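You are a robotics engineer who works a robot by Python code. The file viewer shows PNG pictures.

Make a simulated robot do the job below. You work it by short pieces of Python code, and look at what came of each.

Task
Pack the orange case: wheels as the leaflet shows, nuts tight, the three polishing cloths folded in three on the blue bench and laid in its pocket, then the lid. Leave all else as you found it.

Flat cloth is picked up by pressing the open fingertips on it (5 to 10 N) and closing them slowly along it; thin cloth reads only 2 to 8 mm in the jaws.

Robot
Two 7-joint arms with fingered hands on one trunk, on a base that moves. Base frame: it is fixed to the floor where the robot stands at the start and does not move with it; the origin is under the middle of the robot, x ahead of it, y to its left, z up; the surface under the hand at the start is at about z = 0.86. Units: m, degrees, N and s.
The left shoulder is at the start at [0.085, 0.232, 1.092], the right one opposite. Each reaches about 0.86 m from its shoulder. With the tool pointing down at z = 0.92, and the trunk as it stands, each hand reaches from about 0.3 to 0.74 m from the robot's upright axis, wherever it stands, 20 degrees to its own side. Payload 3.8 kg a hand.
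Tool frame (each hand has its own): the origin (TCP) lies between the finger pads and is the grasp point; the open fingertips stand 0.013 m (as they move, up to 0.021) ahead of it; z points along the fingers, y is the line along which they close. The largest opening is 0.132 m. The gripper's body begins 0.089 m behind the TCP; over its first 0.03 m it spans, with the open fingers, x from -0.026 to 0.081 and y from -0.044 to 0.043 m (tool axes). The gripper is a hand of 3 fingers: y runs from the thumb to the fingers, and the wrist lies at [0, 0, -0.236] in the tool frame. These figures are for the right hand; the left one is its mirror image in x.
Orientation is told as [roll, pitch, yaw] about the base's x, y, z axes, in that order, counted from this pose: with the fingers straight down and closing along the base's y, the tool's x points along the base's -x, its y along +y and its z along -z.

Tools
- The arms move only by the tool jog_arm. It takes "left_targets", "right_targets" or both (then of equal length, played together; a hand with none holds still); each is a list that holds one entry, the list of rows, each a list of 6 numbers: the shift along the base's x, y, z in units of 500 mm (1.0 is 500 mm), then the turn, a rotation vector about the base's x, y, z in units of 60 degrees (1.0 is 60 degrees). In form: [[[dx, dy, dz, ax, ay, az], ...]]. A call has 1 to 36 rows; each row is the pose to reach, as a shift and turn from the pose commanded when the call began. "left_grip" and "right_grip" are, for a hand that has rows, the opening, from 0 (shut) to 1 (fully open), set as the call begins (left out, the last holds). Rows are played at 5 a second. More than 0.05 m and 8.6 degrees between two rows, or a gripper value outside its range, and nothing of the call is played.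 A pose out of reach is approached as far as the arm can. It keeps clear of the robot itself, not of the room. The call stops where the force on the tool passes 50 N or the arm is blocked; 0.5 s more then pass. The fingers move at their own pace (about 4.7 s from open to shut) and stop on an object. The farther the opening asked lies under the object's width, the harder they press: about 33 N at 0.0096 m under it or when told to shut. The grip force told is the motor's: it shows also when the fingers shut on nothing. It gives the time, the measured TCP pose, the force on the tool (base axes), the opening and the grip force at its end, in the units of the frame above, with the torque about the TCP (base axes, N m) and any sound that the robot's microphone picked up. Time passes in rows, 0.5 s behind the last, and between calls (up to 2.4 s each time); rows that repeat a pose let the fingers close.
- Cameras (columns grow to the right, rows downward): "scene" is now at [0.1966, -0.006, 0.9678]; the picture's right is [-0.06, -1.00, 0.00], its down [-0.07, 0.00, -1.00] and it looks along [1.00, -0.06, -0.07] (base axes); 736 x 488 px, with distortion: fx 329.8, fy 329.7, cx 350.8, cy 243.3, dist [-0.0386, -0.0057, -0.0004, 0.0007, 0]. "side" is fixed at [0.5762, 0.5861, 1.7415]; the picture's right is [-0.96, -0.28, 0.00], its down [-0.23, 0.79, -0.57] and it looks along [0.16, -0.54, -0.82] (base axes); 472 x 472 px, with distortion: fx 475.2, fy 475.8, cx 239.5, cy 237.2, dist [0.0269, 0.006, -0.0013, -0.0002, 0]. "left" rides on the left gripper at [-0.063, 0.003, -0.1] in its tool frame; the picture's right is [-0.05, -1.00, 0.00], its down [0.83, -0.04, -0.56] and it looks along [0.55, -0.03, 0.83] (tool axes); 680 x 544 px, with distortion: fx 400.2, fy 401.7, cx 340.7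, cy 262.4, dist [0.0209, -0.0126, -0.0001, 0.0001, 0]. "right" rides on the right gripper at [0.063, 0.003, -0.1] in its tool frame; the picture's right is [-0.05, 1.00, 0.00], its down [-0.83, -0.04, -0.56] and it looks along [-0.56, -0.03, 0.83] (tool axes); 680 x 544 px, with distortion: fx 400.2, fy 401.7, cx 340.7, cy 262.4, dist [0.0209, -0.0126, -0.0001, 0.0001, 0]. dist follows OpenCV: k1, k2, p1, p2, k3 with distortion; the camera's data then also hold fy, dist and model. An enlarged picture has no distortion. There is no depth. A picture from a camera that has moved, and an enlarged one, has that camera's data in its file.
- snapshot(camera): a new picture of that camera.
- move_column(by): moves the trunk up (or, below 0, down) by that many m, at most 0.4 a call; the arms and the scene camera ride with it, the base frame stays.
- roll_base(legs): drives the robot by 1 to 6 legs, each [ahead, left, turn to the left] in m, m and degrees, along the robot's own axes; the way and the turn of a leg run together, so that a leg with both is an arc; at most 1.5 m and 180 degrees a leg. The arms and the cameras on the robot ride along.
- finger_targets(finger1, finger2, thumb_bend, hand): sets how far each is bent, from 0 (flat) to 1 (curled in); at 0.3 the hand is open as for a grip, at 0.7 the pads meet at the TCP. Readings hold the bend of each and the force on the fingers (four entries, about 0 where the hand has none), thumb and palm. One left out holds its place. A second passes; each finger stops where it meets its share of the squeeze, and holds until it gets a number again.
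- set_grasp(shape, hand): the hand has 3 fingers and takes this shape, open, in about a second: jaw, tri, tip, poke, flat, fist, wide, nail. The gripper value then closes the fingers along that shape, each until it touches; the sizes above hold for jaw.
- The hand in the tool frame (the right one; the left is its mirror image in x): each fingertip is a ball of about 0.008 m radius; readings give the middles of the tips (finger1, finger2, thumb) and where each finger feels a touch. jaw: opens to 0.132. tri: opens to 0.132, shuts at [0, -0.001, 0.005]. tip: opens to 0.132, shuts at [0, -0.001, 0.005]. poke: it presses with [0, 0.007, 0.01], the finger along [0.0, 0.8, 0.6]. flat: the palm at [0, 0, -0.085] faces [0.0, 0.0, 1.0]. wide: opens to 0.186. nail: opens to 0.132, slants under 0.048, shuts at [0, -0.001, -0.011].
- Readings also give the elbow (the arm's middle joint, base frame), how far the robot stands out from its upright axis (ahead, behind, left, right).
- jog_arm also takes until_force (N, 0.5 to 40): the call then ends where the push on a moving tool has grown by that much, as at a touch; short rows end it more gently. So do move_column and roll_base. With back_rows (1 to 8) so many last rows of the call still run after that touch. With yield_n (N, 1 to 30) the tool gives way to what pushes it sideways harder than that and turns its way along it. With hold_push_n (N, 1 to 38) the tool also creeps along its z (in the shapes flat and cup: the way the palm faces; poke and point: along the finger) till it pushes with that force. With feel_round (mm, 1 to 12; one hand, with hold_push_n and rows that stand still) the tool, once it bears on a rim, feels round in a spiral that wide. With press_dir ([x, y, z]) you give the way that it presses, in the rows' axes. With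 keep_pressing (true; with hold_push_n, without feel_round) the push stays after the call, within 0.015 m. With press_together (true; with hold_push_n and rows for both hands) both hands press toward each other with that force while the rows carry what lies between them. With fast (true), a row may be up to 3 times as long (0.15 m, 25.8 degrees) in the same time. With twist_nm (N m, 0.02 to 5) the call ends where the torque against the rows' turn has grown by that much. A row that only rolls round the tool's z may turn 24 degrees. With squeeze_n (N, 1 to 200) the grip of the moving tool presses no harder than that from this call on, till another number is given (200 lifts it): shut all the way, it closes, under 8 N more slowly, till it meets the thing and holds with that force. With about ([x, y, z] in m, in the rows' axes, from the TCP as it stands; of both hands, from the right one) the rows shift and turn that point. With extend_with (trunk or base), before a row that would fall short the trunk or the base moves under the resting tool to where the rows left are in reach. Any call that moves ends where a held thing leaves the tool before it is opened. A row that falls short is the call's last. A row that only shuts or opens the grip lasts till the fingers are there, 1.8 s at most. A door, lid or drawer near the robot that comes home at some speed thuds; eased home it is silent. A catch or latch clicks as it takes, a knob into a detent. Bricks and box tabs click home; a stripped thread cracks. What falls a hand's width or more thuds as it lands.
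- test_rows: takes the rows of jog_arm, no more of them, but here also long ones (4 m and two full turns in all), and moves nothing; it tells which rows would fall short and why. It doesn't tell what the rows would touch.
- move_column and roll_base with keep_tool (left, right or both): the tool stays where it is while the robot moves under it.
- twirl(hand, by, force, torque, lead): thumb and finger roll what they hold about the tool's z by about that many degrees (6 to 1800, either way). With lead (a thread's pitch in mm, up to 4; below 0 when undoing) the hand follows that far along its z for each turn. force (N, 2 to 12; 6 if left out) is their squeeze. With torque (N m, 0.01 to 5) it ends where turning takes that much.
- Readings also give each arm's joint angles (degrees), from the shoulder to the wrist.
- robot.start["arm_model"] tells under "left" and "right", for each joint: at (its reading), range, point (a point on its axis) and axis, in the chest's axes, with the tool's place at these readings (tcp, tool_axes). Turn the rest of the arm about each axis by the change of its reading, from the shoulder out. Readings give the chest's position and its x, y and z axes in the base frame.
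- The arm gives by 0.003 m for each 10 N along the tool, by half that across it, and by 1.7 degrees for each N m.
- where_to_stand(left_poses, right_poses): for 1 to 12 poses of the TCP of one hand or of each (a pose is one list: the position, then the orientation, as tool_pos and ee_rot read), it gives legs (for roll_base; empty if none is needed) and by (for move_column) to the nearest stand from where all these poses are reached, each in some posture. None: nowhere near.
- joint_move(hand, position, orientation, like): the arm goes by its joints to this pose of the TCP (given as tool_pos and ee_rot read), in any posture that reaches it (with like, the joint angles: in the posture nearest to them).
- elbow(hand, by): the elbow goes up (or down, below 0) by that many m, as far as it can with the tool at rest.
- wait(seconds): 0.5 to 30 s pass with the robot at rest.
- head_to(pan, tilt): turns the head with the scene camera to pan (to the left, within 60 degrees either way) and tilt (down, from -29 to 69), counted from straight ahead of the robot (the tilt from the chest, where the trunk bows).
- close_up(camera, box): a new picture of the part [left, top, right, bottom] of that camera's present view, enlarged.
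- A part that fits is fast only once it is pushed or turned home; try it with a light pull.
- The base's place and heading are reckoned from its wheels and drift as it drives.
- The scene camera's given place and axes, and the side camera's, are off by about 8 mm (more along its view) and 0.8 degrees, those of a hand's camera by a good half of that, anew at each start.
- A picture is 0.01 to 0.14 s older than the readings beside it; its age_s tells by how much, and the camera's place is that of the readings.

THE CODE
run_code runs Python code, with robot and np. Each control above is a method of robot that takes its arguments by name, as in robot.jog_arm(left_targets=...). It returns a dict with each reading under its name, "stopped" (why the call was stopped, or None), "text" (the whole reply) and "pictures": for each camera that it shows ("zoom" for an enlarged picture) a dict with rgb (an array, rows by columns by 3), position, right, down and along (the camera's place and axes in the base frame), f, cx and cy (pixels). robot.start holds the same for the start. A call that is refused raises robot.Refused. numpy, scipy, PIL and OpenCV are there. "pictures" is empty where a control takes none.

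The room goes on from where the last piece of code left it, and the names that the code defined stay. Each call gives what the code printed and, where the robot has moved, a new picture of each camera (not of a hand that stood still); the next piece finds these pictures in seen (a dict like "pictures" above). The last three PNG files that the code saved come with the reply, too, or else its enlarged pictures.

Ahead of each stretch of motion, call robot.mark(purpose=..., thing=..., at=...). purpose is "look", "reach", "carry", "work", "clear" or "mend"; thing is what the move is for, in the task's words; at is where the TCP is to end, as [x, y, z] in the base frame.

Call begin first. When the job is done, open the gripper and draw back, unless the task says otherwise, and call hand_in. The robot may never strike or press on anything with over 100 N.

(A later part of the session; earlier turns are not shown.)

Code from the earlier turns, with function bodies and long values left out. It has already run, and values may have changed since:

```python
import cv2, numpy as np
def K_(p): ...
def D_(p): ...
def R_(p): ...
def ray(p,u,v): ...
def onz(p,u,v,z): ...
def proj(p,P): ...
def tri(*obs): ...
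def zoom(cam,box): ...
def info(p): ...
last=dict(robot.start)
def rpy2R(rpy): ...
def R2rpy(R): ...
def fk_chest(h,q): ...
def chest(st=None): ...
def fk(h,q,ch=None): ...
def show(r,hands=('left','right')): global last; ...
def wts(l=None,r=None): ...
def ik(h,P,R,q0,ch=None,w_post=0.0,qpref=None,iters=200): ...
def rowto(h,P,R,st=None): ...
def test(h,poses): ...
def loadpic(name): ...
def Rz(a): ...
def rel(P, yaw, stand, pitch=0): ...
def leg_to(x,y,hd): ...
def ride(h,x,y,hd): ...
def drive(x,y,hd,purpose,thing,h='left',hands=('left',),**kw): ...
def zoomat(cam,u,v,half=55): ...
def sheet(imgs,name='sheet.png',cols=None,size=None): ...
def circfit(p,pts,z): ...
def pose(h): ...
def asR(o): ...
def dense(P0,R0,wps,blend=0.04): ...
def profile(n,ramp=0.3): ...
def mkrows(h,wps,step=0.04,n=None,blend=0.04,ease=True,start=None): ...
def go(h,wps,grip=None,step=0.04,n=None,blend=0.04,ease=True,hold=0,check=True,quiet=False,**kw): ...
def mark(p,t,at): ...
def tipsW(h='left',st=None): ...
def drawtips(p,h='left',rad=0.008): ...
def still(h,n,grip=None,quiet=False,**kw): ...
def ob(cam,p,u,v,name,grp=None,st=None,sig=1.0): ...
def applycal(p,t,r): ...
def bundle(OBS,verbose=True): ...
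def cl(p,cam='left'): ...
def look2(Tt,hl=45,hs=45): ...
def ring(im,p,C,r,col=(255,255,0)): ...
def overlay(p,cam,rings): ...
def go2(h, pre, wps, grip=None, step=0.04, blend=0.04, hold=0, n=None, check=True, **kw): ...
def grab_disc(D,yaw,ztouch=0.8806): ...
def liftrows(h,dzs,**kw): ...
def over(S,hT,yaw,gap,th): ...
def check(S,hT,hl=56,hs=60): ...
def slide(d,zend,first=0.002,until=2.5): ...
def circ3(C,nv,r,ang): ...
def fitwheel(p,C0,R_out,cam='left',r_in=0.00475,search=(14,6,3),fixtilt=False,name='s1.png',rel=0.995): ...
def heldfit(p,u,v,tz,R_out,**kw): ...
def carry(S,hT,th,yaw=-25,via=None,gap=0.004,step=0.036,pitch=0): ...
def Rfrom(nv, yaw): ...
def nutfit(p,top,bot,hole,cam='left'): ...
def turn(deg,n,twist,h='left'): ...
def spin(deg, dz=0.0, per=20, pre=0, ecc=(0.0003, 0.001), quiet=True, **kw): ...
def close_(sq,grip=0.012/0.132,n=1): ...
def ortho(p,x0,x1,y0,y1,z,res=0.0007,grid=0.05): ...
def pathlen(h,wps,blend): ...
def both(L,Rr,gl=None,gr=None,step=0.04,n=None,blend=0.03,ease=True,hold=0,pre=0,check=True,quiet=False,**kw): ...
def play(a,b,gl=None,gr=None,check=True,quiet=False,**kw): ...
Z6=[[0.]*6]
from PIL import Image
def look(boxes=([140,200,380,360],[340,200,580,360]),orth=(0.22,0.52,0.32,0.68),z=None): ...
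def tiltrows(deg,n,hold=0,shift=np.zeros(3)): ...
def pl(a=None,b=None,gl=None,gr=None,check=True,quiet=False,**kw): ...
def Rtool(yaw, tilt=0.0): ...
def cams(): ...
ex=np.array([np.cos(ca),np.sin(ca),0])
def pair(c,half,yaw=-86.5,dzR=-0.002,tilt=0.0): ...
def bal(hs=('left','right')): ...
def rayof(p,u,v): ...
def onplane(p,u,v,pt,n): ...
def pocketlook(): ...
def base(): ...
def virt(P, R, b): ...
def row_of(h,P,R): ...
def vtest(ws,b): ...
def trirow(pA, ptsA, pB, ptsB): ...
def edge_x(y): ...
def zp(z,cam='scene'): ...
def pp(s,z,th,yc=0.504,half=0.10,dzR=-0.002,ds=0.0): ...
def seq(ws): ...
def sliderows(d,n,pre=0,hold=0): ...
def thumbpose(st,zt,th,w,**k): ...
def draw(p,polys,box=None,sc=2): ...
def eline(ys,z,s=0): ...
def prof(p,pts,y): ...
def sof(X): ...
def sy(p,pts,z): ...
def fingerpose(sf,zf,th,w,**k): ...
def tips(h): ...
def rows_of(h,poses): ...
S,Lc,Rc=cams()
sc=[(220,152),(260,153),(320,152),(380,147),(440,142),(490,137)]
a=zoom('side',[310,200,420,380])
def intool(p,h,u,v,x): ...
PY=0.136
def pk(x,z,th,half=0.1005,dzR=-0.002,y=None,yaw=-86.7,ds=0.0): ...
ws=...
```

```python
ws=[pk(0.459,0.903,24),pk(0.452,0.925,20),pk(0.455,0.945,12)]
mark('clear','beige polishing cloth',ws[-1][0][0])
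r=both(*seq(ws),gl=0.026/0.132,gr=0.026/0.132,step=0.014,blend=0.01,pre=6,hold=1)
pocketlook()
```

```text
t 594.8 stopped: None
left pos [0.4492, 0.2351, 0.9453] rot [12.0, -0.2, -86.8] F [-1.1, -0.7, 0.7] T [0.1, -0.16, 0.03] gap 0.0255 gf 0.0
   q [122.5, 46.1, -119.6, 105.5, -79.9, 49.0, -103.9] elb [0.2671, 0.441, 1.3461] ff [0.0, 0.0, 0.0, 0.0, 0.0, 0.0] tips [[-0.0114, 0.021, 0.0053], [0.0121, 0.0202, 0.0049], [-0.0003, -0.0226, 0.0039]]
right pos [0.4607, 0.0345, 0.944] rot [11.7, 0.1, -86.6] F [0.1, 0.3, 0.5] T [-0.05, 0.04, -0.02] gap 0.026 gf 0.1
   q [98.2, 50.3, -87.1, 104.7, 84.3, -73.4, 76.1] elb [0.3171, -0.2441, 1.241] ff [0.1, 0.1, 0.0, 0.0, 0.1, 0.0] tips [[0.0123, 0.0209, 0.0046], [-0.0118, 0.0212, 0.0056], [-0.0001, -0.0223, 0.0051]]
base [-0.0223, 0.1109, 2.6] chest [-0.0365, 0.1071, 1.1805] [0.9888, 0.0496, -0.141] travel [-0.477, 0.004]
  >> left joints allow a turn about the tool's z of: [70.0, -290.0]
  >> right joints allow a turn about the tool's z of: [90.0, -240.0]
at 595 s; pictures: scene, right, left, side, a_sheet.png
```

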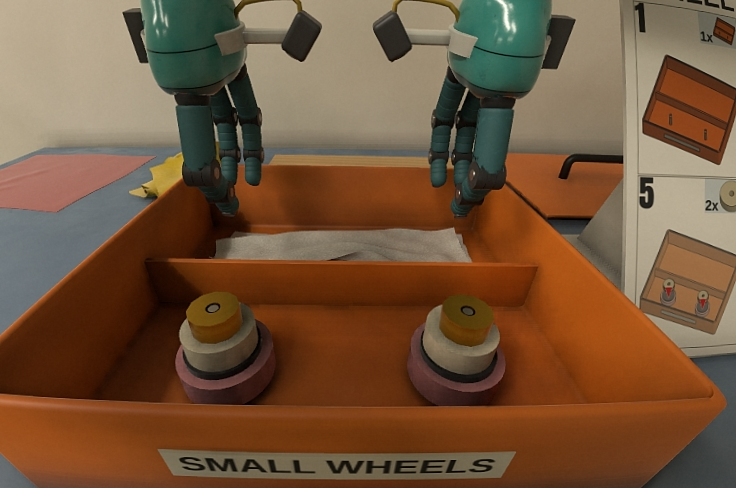

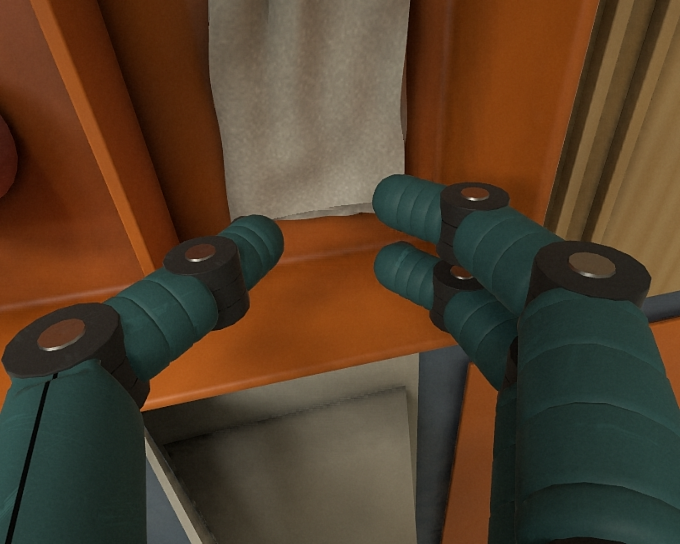

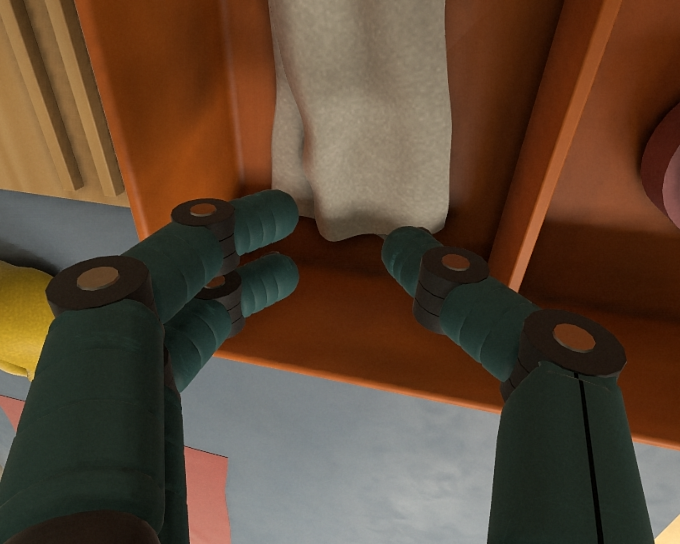

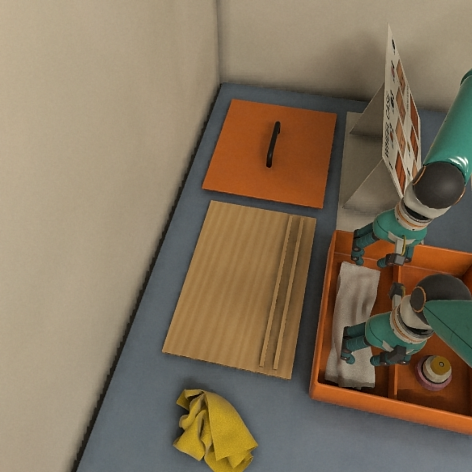

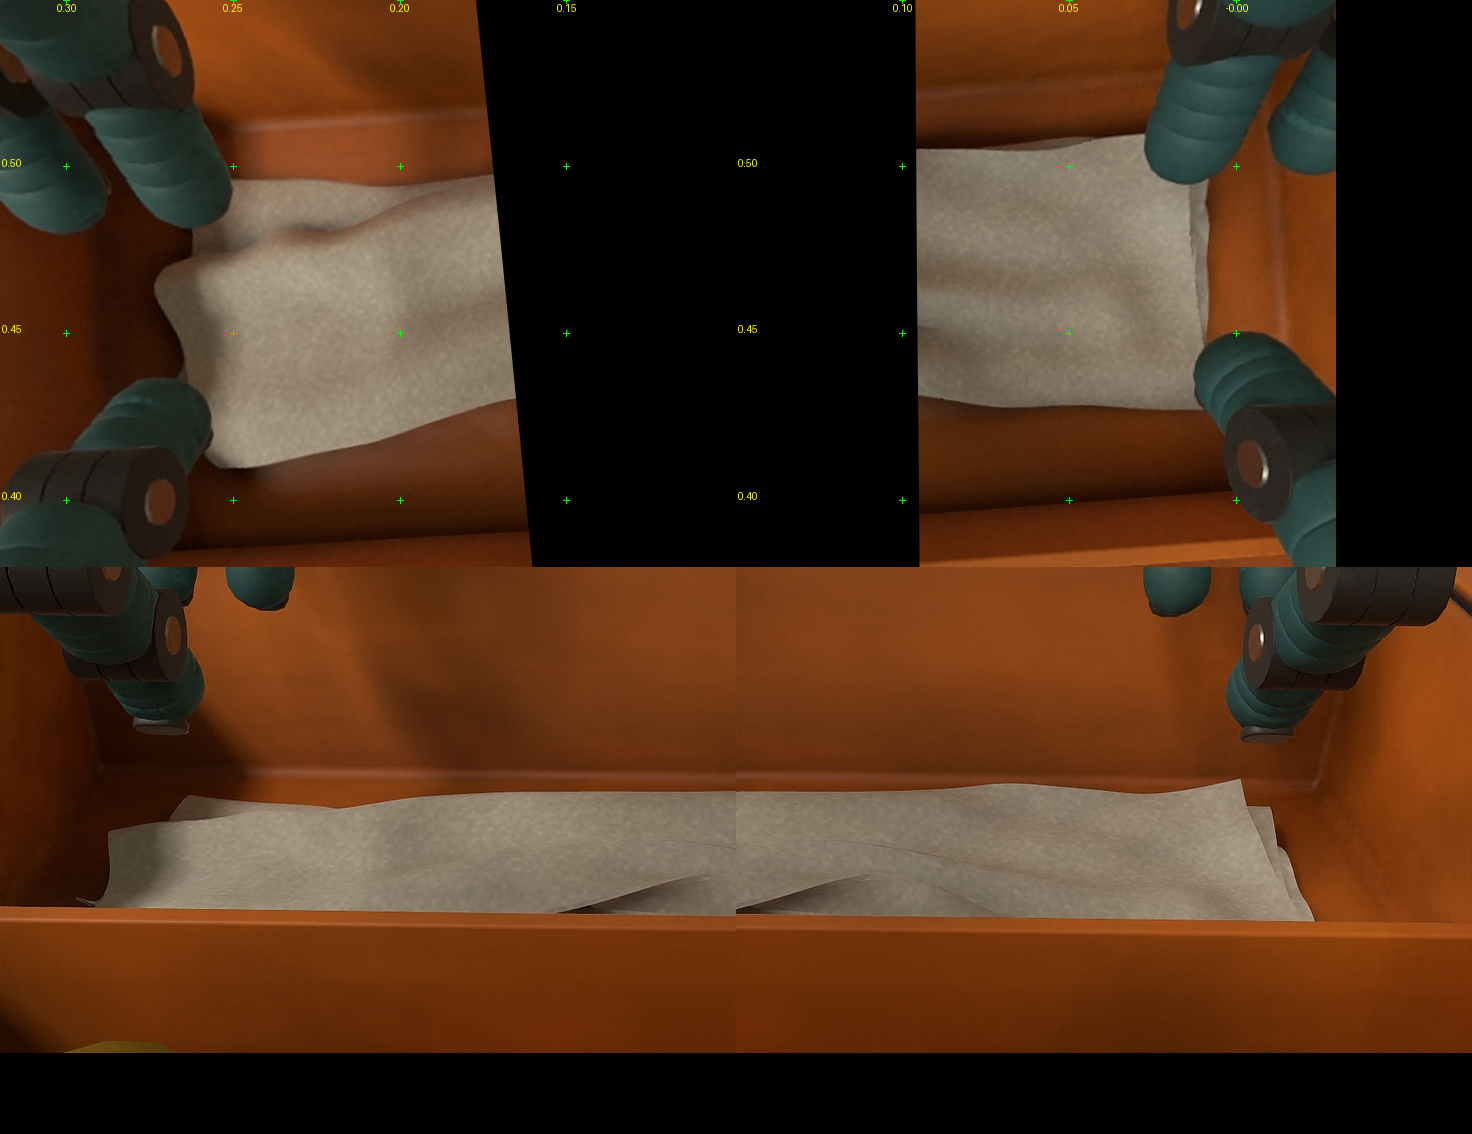

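```python
S,Lc,Rc=cams()
print('div top far',onz(S,146,258,0.907).round(4),onz(S,537,265,0.907).round(4))
print('rim near inner',onz(S,2,394,0.942).round(4),onz(S,712,397,0.942).round(4))
print('pink',[onz(S,u,v,0.858).round(3) for u,v in [(57,211),(155,156),(37,155)]])
ws=[pk(0.462,0.975,16),pk(0.49,1.0,24)]
mark('reach','pink polishing cloth',ws[-1][0][0])
r=both(*seq(ws),gl=0.05/0.132,gr=0.05/0.132,step=0.025,blend=0.02,quiet=True)
mark('reach','pink polishing cloth',[0.42,0.67,1.0])
r=robot.roll_base(legs=[list(map(float,leg_to(-0.08,0.505,9)))]); show(r)
```

```text
div top far [0.3832 0.2912 0.907 ] [ 0.3963 -0.026   0.907 ]
rim near inner [0.2379 0.2563 0.942 ] [ 0.2526 -0.0278  0.942 ]
pink [array([0.553, 0.541, 0.858]), array([0.807, 0.541, 0.858]), array([0.804, 0.807, 0.858])]
stopped None [0.4843, 0.2377, 1.0004] [0.4957, 0.0374, 0.997] [-1.8, -0.7, 0.8] [0.3, 0.0, 0.4]
t 600.2 stopped: None
left pos [0.4072, 0.6822, 0.9999] rot [23.7, 0.1, -80.1] F [-1.5, -0.9, 0.9] T [0.12, -0.17, 0.04] gap 0.0505 gf 0.1
   q [130.0, 47.5, -122.2, 108.0, -88.7, 47.1, -96.3] elb [0.149, 0.8542, 1.3801] ff [0.0, 0.0, 0.1, 0.0, 0.0, 0.0] tips [[-0.0121, 0.0328, 0.0056], [0.0115, 0.0327, 0.0047], [0.0004, -0.034, 0.0046]]
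right pos [0.4416, 0.4847, 0.9976] rot [23.9, 0.0, -79.8] F [0.0, 0.1, 0.5] T [-0.03, 0.03, -0.03] gap 0.0485 gf 0.1
   q [103.5, 52.7, -87.1, 107.8, 76.6, -72.7, 80.3] elb [0.29, 0.18, 1.2701] ff [0.0, 0.0, 0.0, 0.1, 0.0, 0.1] tips [[0.0122, 0.0332, 0.0067], [-0.0127, 0.0325, 0.006], [-0.0004, -0.0346, 0.0046]]
base [-0.0841, 0.4979, 9.7] chest [-0.0949, 0.4922, 1.1803] [0.9761, 0.164, -0.1425] travel [-0.477, 0.004]
at 600 s; pictures: scene, right, left, side
```

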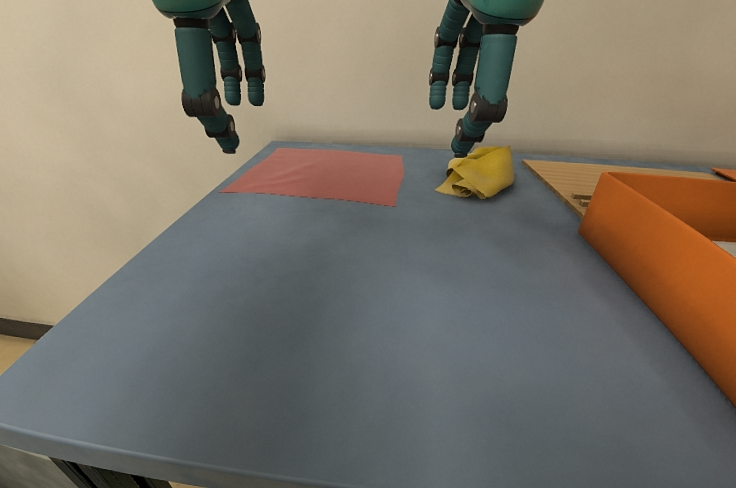

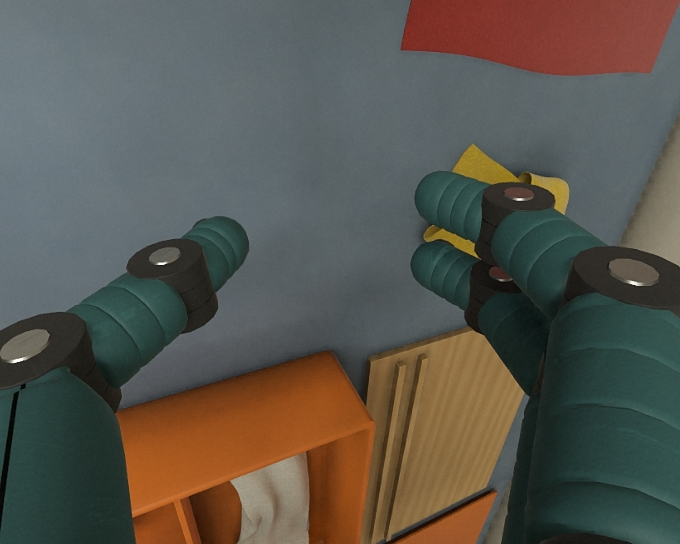

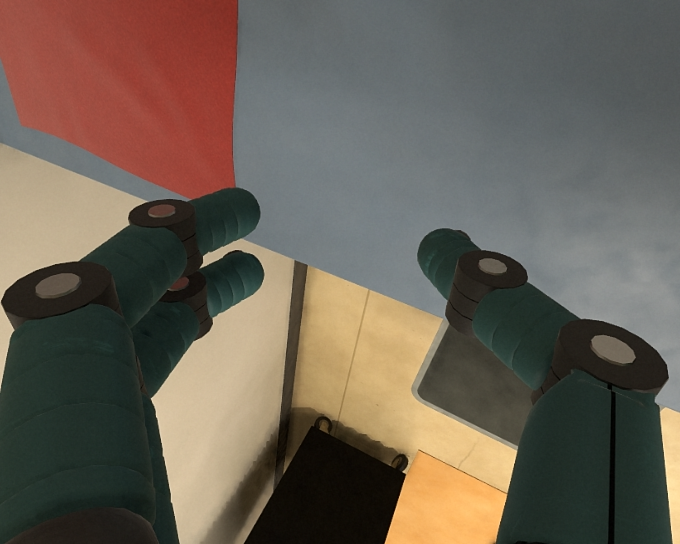

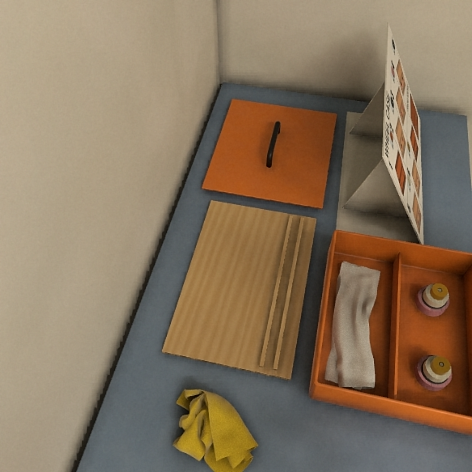

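```python
S,Lc,Rc=cams()
print('scene',[onz(S,u,v,0.858).round(3) for u,v in [(221,192),(396,206),(403,156),(278,148)]])
print('R',[onz(Rc,u,v,0.858).round(3) for u,v in [(401,50),(651,71),(411,2),(560,75)]])
print('L',[onz(Lc,u,v,0.858).round(3) for u,v in [(236,186),(233,140),(238,5),(21,125),(2,62),(185,195)]])
print('bench left end',[onz(Lc,u,v,0.857).round(3) for u,v in [(5,145),(300,262),(440,315),(670,410)]])
print('front edge',[onz(S,u,v,0.857).round(3) for u,v in [(5,424),(250,463),(420,484)]])
z=zoom('scene',[210,125,420,225]); y=zoom('scene',[420,130,530,210])
sheet([z,y],'a_sheet.png')
Image.fromarray(ortho(S,0.5,0.86,0.33,0.86,0.858,0.0006)).save('a_ortho.png')
```

```text
scene [array([0.544, 0.796, 0.858]), array([0.546, 0.529, 0.858]), array([0.794, 0.526, 0.858]), array([0.794, 0.796, 0.858])]
R [array([0.542, 0.535, 0.858]), array([0.789, 0.541, 0.858]), array([0.543, 0.56 , 0.858]), array([0.683, 0.531, 0.858])]
L [array([0.541, 0.766, 0.858]), array([0.546, 0.73 , 0.858]), array([0.546, 0.645, 0.858]), array([0.783, 0.797, 0.858]), array([0.785, 0.741, 0.858]), array([0.592, 0.794, 0.858])]
bench left end [array([0.819, 0.829, 0.857]), array([0.478, 0.81 , 0.857]), array([0.36 , 0.801, 0.857]), array([0.206, 0.796, 0.857])]
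front edge [array([0.179, 0.755, 0.857]), array([0.191, 0.594, 0.857]), array([0.197, 0.5  , 0.857])]
at 600 s; pictures: a_sheet.png, a_ortho.png
```

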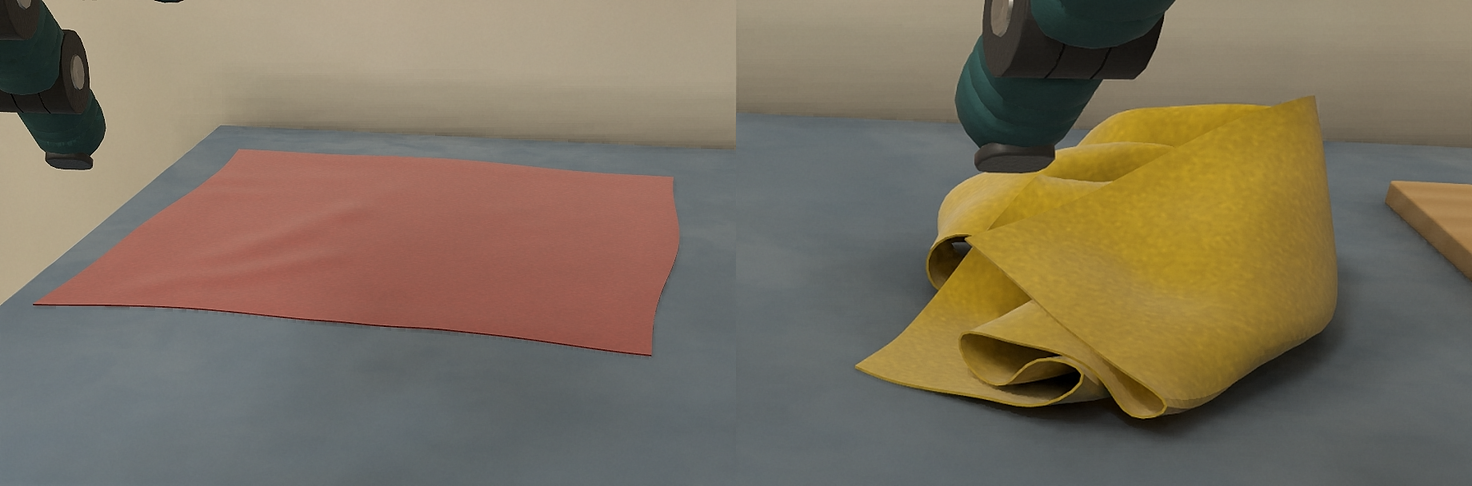

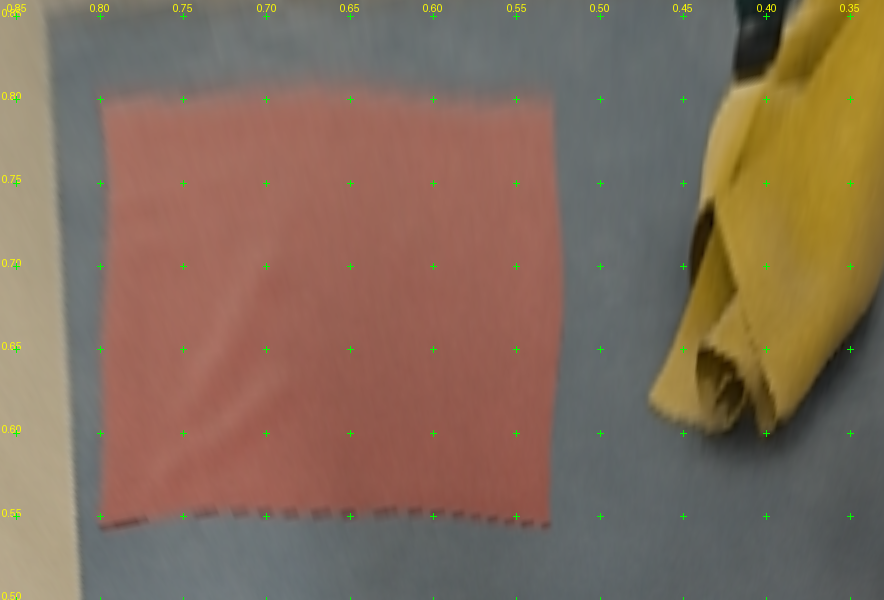

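```python
def pw(x,y,z,th,yaw=-90,half=0.10,dzR=-0.002): return pair([x,y,z],half,yaw=yaw,dzR=dzR,tilt=-th)
ws=[pw(0.54,0.65,0.96,28,yaw=-87),pw(0.588,0.665,0.915,31),pw(0.590,0.665,0.896,31)]
mark('reach','pink polishing cloth',ws[-1][0][0])
r=both(*seq(ws),step=0.035,blend=0.03,hold=1)
F0={h:np.array(last[h+'_wrist_force']) for h in ('left','right')}; T0={h:np.array(last[h+'_torque']) for h in ('left','right')}
```

```text
t 602.5 stopped: None
left pos [0.5898, 0.7661, 0.8957] rot [31.1, 0.1, -90.2] F [-2.4, -0.8, 1.2] T [0.11, -0.24, 0.09] gap 0.0505 gf 0.1
   q [100.6, 36.7, -113.5, 58.4, -80.9, 35.3, -143.2] elb [0.209, 0.8491, 1.2221] ff [0.0, 0.1, 0.1, 0.0, 0.1, 0.0] tips [[-0.0121, 0.0328, 0.0056], [0.0115, 0.0327, 0.0047], [0.0004, -0.034, 0.0046]]
right pos [0.5897, 0.566, 0.8946] rot [30.9, -0.2, -89.9] F [0.1, 0.2, 0.5] T [-0.04, 0.06, -0.04] gap 0.0485 gf 0.1
   q [94.7, 22.0, -90.6, 55.4, 67.9, -61.7, 72.6] elb [0.303, 0.33, 1.1751] ff [0.1, 0.0, 0.0, 0.1, 0.0, 0.0] tips [[0.0122, 0.0332, 0.0067], [-0.0127, 0.0325, 0.006], [-0.0004, -0.0346, 0.0046]]
base [-0.0842, 0.4981, 9.7] chest [-0.0959, 0.4928, 1.1808] [0.9765, 0.1641, -0.1396] travel [-0.477, 0.004]
  >> left joints allow a turn about the tool's z of: [30.0, -330.0]
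  >> right joints allow a turn about the tool's z of: [100.0, -240.0]
at 602 s; pictures: scene, right, left, side
```

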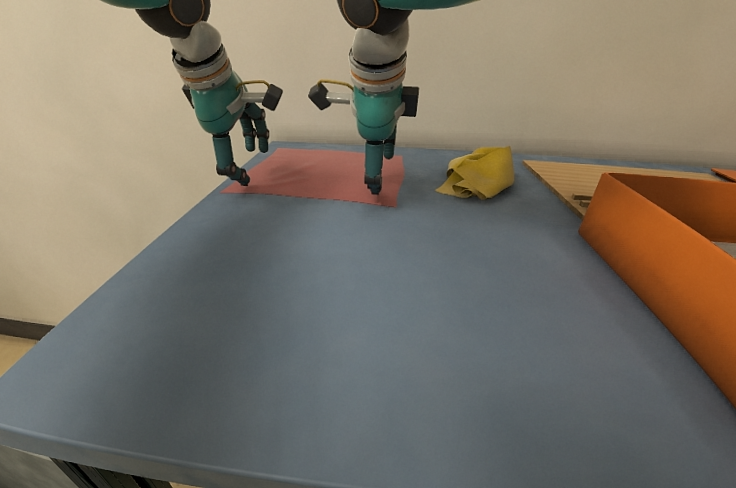

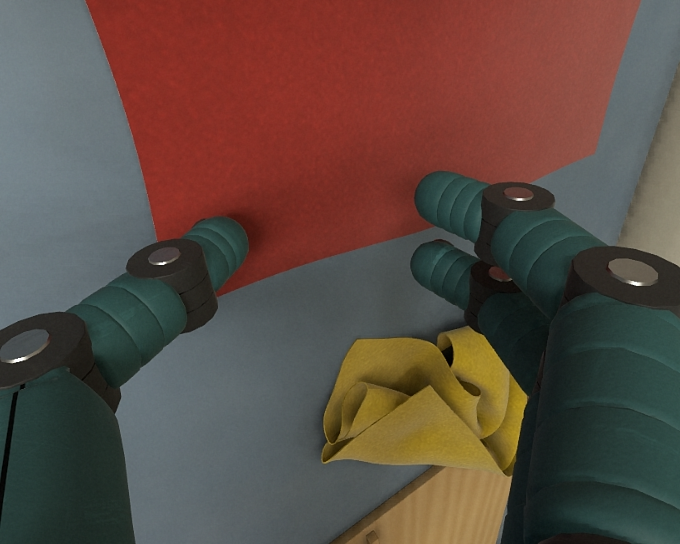

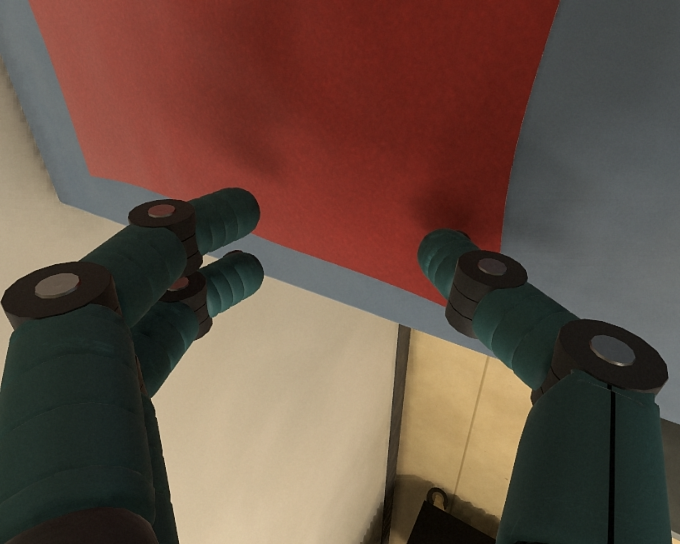

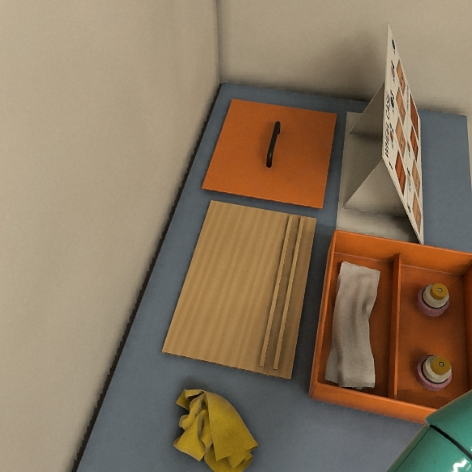

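```python
rows=sliderows([-0.19,-0.022,0],14,pre=7,hold=1)
mark('work','pink polishing cloth',np.array(last['left_tool_pos'])+[-0.19,-0.022,-0.008])
r=pl(rows,rows,hold_push_n=5.5)
```

```text
t 607.4 stopped: None
left pos [0.4207, 0.741, 0.8847] rot [31.5, -0.4, -90.2] F [3.5, -1.0, 31.8] T [0.1, 0.22, 0.1] gap 0.0522 gf 0.0
   q [108.2, 54.0, -120.9, 109.0, -127.3, 39.1, -88.2] elb [0.158, 0.92, 1.281] ff [0.0, 0.0, 0.1, 0.1, 0.7, 0.0] tips [[-0.0121, 0.0328, 0.0056], [0.0115, 0.0327, 0.0047], [0.0003, -0.0312, 0.0013]]
right pos [0.4196, 0.546, 0.8817] rot [31.3, 0.4, -90.0] F [6.8, -0.1, 31.1] T [-0.08, 0.54, -0.01] gap 0.0508 gf 0.1
   q [92.1, 33.7, -91.1, 102.5, 53.0, -78.0, 106.6] elb [0.309, 0.2631, 1.1799] ff [0.0, 0.0, 0.0, 0.0, 4.2, 0.2] tips [[0.0122, 0.0332, 0.0067], [-0.0127, 0.0325, 0.006], [0.0, -0.0311, 0.0028]]
base [-0.0841, 0.4981, 9.7] chest [-0.0981, 0.4917, 1.1804] [0.9768, 0.1641, -0.1373] travel [-0.477, 0.004]
  >> left_touch: [-, -, [-0.0005, -0.0339, 0.0131]]
  >> right_touch: [-, -, [-0.0016, -0.0325, 0.0133]]
  >> left joints allow a turn about the tool's z of: [120.0, -330.0]
  >> right joints allow a turn about the tool's z of: [140.0, -310.0]
at 607 s; pictures: scene, right, left, side
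```

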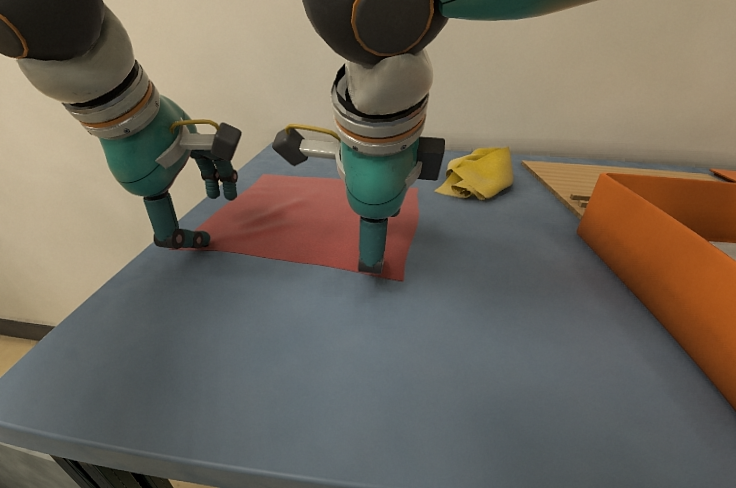

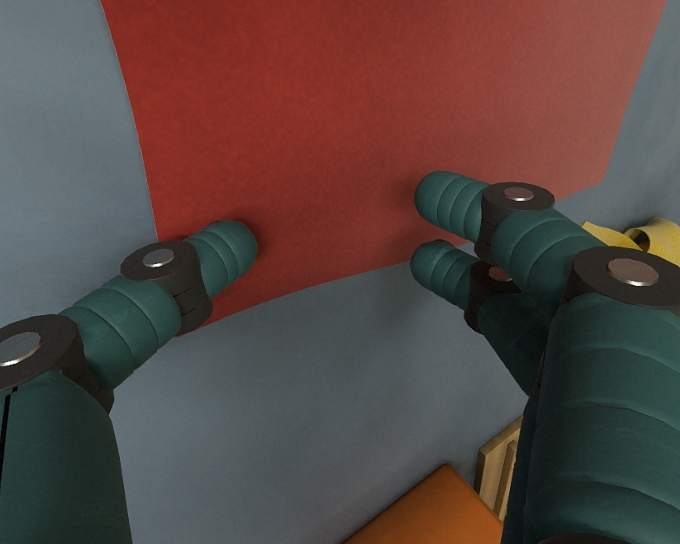

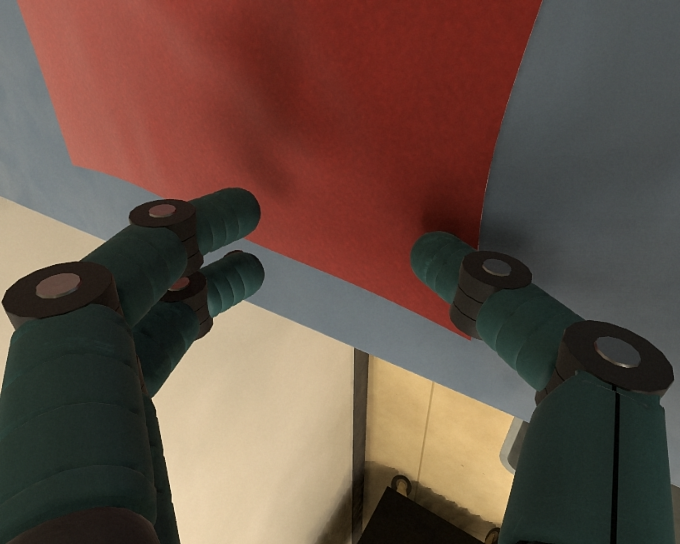

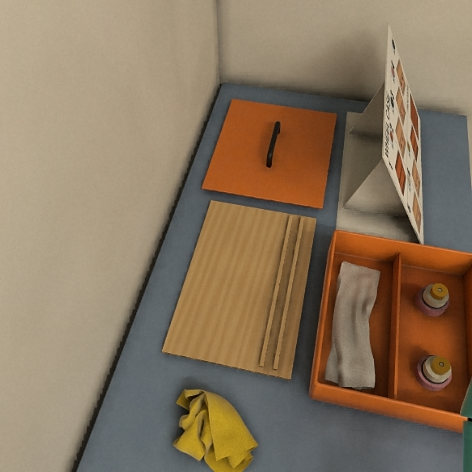

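```python
S,Lc,Rc=cams()
print('scene',[onz(S,u,v,0.858).round(3) for u,v in [(184,248),(290,262),(404,280),(420,190),(262,175)]])
print('R',[onz(Rc,u,v,0.858).round(3) for u,v in [(180,337),(157,235),(130,105),(103,3),(603,182),(666,2)]])
print('L',[onz(Lc,u,v,0.858).round(3) for u,v in [(472,339),(479,245),(505,115),(541,3),(72,163),(18,2)]])
print(last['left_tool_pos'])
print(robot.test_rows(left_targets=[[[0.]*6]])['text'])
```

```text
scene [array([0.388, 0.761, 0.858]), array([0.384, 0.634, 0.858]), array([0.375, 0.513, 0.858]), array([0.618, 0.494, 0.858]), array([0.632, 0.767, 0.858])]
R [array([0.374, 0.516, 0.858]), array([0.378, 0.554, 0.858]), array([0.382, 0.588, 0.858]), array([0.383, 0.609, 0.858]), array([0.619, 0.508, 0.858]), array([0.624, 0.597, 0.858])]
L [array([0.377, 0.774, 0.858]), array([0.383, 0.737, 0.858]), array([0.385, 0.698, 0.858]), array([0.384, 0.673, 0.858]), array([0.622, 0.763, 0.858]), array([0.623, 0.682, 0.858])]
[0.4207, 0.741, 0.8847]
every row is in reach
left fingertips at the last pose, as now bent (base frame): [[0.447, 0.731, 0.881], [0.447, 0.755, 0.881], [0.39, 0.743, 0.85]]
at 607 s; pictures: scene, side
```

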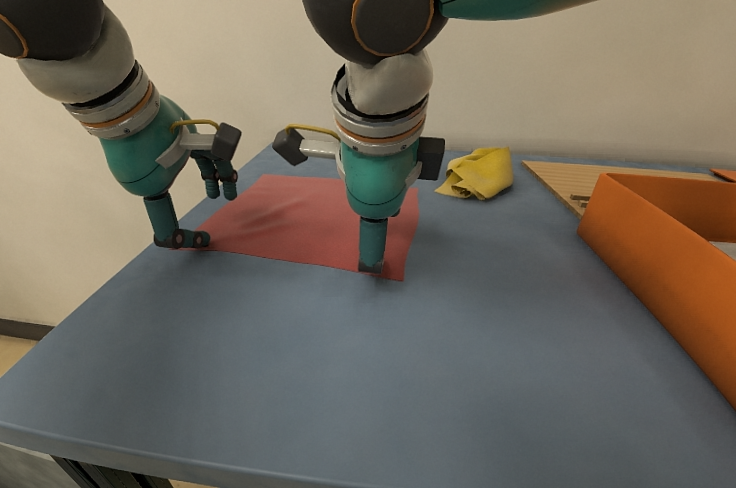

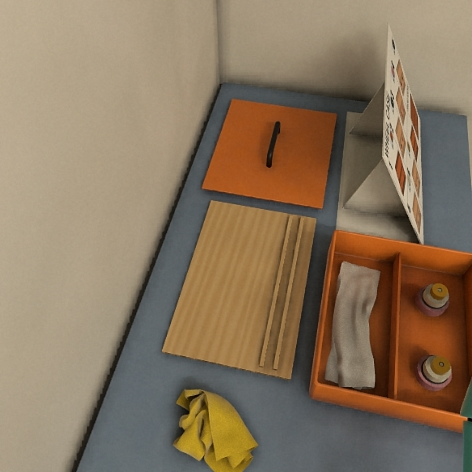

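```python
import re,ast
def cmd_off(h):
    t=robot.test_rows(**{h+'_targets':[[[0.]*6]]})['text']
    T=np.array(ast.literal_eval(re.search(r'\(base frame\): (\[\[.*\]\])',t).group(1)))
    P,R=np.array(last[h+'_tool_pos']),rpy2R(last[h+'_ee_rot'])
    M=np.array([P+R@q for q in np.array(last[h+'_fingertips'])])
    return (T-M).mean(0)
print(cmd_off('left'),cmd_off('right'))
```

```text
[-0.0045  0.0021 -0.0167] [-0.0031 -0.0028 -0.0149]
at 607 s; pictures: scene, side
```

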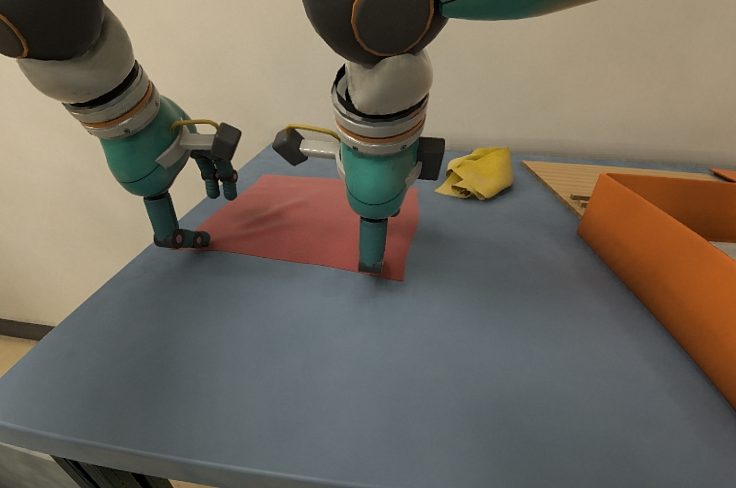

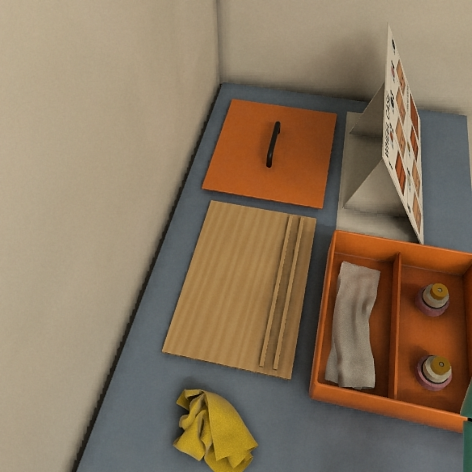

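```python
def usecmd():
    o={h:cmd_off(h) for h in ('left','right')}
    for h in o: last[h+'_tool_pos']=list(np.array(last[h+'_tool_pos'])+o[h])
    print('cmd offsets',o)
usecmd()
ws=[pw(0.419,0.643,0.903,29),pw(0.445,0.642,0.905,12,yaw=-90.6),pw(0.466,0.641,0.895,0,yaw=-91),pw(0.466,0.641,0.882,-0.2,yaw=-91)]
mark('reach','pink polishing cloth',ws[-1][0][0])
r=both(*seq(ws),step=0.025,blend=0.012,hold=2)
F0={h:np.array(last[h+'_wrist_force']) for h in ('left','right')}; T0={h:np.array(last[h+'_torque']) for h in ('left','right')}
```

```text
cmd offsets {'left': array([-0.0045,  0.0021, -0.0167]), 'right': array([-0.0031, -0.0028, -0.0149])}
t 611.1 stopped: None
left pos [0.4675, 0.7411, 0.8816] rot [-0.7, 0.2, -90.9] F [-0.1, -0.6, 0.6] T [0.11, -0.03, 0.01] gap 0.0505 gf 0.1
   q [102.4, 35.8, -110.5, 59.6, -62.1, 66.0, -154.3] elb [0.212, 0.8401, 1.23] ff [0.1, 0.1, 0.0, 0.0, 0.0, 0.0] tips [[-0.0121, 0.0328, 0.0056], [0.0115, 0.0327, 0.0047], [-0.0002, -0.0344, 0.0042]]
right pos [0.464, 0.5412, 0.8788] rot [-0.3, -0.3, -90.8] F [0.2, 0.1, 0.3] T [-0.03, 0.02, -0.01] gap 0.05 gf 0.1
   q [90.9, 27.9, -80.7, 63.7, 90.3, -80.6, 64.4] elb [0.3079, 0.293, 1.1661] ff [0.0, 0.0, 0.1, 0.1, 0.0, 0.0] tips [[0.0122, 0.0332, 0.0067], [-0.0127, 0.0325, 0.006], [0.0006, -0.0352, 0.0041]]
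base [-0.0842, 0.4981, 9.7] chest [-0.0947, 0.4929, 1.18] [0.976, 0.164, -0.1436] travel [-0.477, 0.004]
  >> left joints allow a turn about the tool's z of: [20.0, -340.0]
  >> right joints allow a turn about the tool's z of: [100.0, -230.0]
at 611 s; pictures: scene, right, left, side
```

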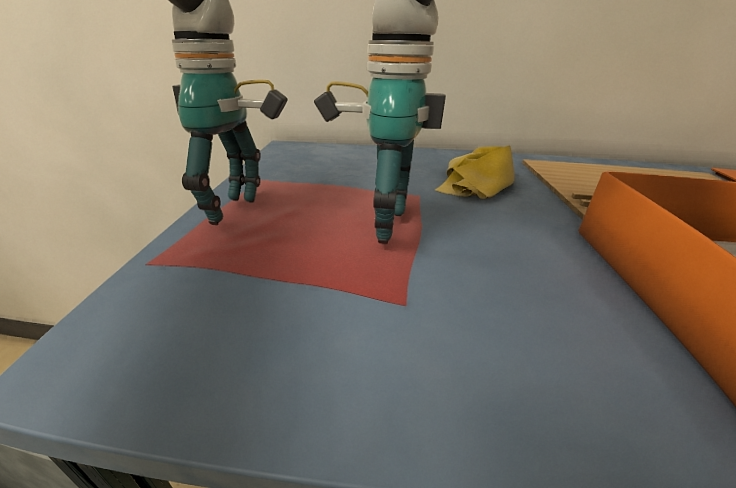

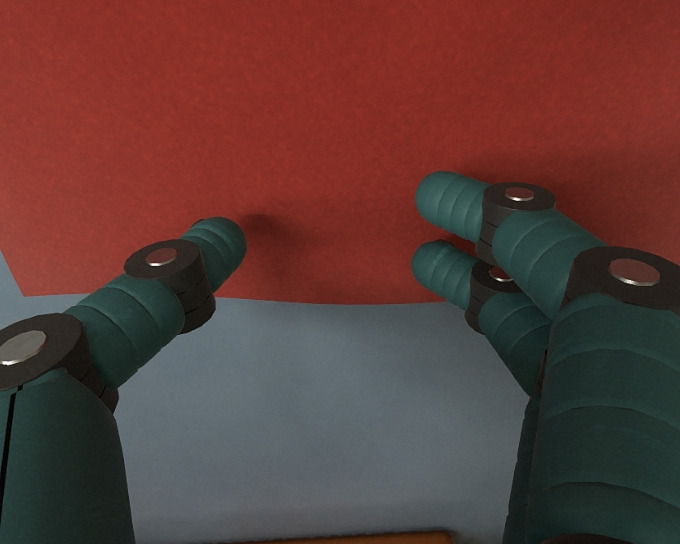

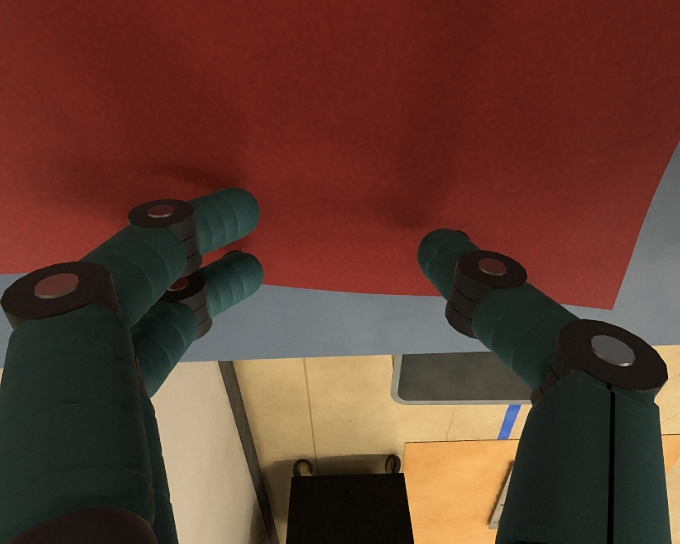

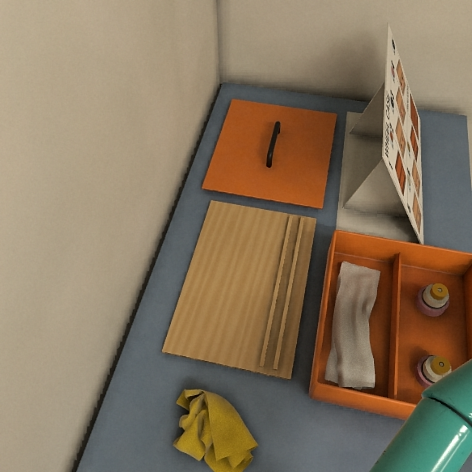

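```python
S,Lc,Rc=cams()
print(S['position'])
print('scene',[onz(S,u,v,0.858).round(3) for u,v in [(146,264),(270,281),(407,305),(421,197),(262,180)]])
print('R',[onz(Rc,u,v,0.858).round(3) for u,v in [(24,296),(1,250),(330,303)]])
print('L',[onz(Lc,u,v,0.858).round(3) for u,v in [(613,309),(678,143),(330,290),(2,274)]])
Image.fromarray(ortho(S,0.3,0.68,0.45,0.84,0.858,0.0006)).save('a_ortho.png')
```

```text
[0.1117 0.5284 1.0569]
scene [array([0.351, 0.78 , 0.858]), array([0.349, 0.643, 0.858]), array([0.338, 0.511, 0.858]), array([0.585, 0.494, 0.858]), array([0.603, 0.755, 0.858])]
R [array([0.342, 0.514, 0.858]), array([0.344, 0.535, 0.858]), array([0.461, 0.503, 0.858])]
L [array([0.349, 0.78 , 0.858]), array([0.356, 0.71 , 0.858]), array([0.468, 0.772, 0.858]), array([0.595, 0.766, 0.858])]
at 611 s; pictures: a_ortho.png
```

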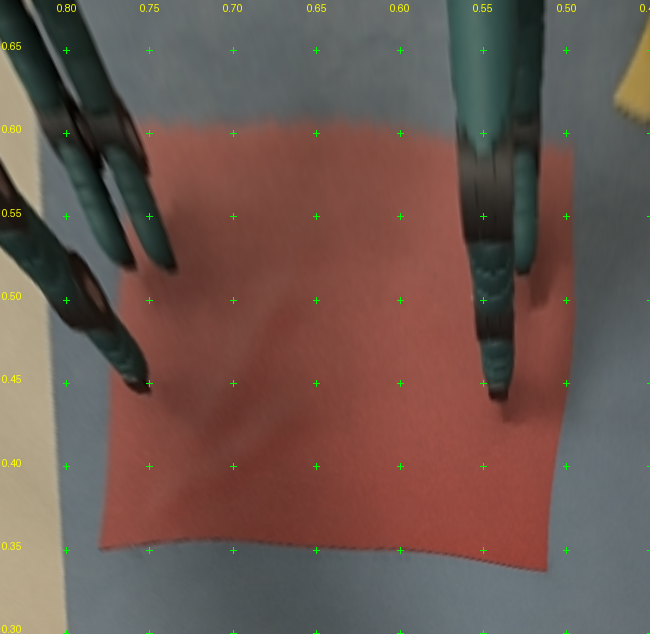

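```python
ws=[pw(0.4335,0.640,0.881,-0.2,yaw=-92.7)]
mark('reach','pink polishing cloth',ws[-1][0][0])
r=both(*seq(ws),step=0.014,hold=1,quiet=True)
F0={h:np.array(last[h+'_wrist_force']) for h in ('left','right')}; T0={h:np.array(last[h+'_torque']) for h in ('left','right')}
mark('work','pink polishing cloth',ws[-1][0][0]-[0,0,0.008])
r=pl(Z6*8,Z6*8,hold_push_n=7); bal()
```

```text
stopped None [0.4384, 0.7403, 0.8809] [0.4285, 0.5398, 0.8791] [-0.1, -0.4, 0.5] [0.1, 0.3, 0.3]
t 614.6 stopped: None
left pos [0.4388, 0.7406, 0.8717] rot [0.4, 0.3, -92.9] F [-0.1, 1.1, 8.8] T [0.01, -0.33, 0.06] gap 0.0505 gf 0.0
   q [104.1, 40.2, -113.5, 71.5, -64.7, 59.9, -149.8] elb [0.2021, 0.8599, 1.2451] ff [0.0, 0.1, 0.0, 0.0, 0.0, 0.0] tips [[-0.0121, 0.0328, 0.0056], [0.0115, 0.0327, 0.0047], [-0.0002, -0.0344, 0.0042]]
right pos [0.4297, 0.54, 0.8686] rot [0.1, -0.2, -92.7] F [0.4, -0.9, 9.6] T [-0.05, -0.17, -0.04] gap 0.05 gf 0.1
   q [89.1, 30.9, -81.1, 74.5, 87.8, -79.4, 74.0] elb [0.3077, 0.2741, 1.1609] ff [0.1, 0.0, 0.0, 0.0, 0.9, 0.0] tips [[0.0125, 0.0328, 0.005], [-0.0119, 0.0326, 0.0049], [0.0009, -0.0344, 0.0035]]
base [-0.0841, 0.4981, 9.7] chest [-0.0961, 0.4926, 1.1804] [0.9763, 0.164, -0.1415] travel [-0.477, 0.004]
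  >> right_touch: [-, -, [0.0037, -0.0382, 0.0137]]
  >> left joints allow a turn about the tool's z of: [20.0, -340.0]
  >> right joints allow a turn about the tool's z of: [100.0, -240.0]
left Fz 8.3 cop along y 0.0366 (half span 0.0336) share fingers 1.04 cop x -0.0076
right Fz 9.3 cop along y 0.0188 (half span 0.0336) share fingers 0.78 cop x 0.0035
at 615 s; pictures: scene, right, left, side
```

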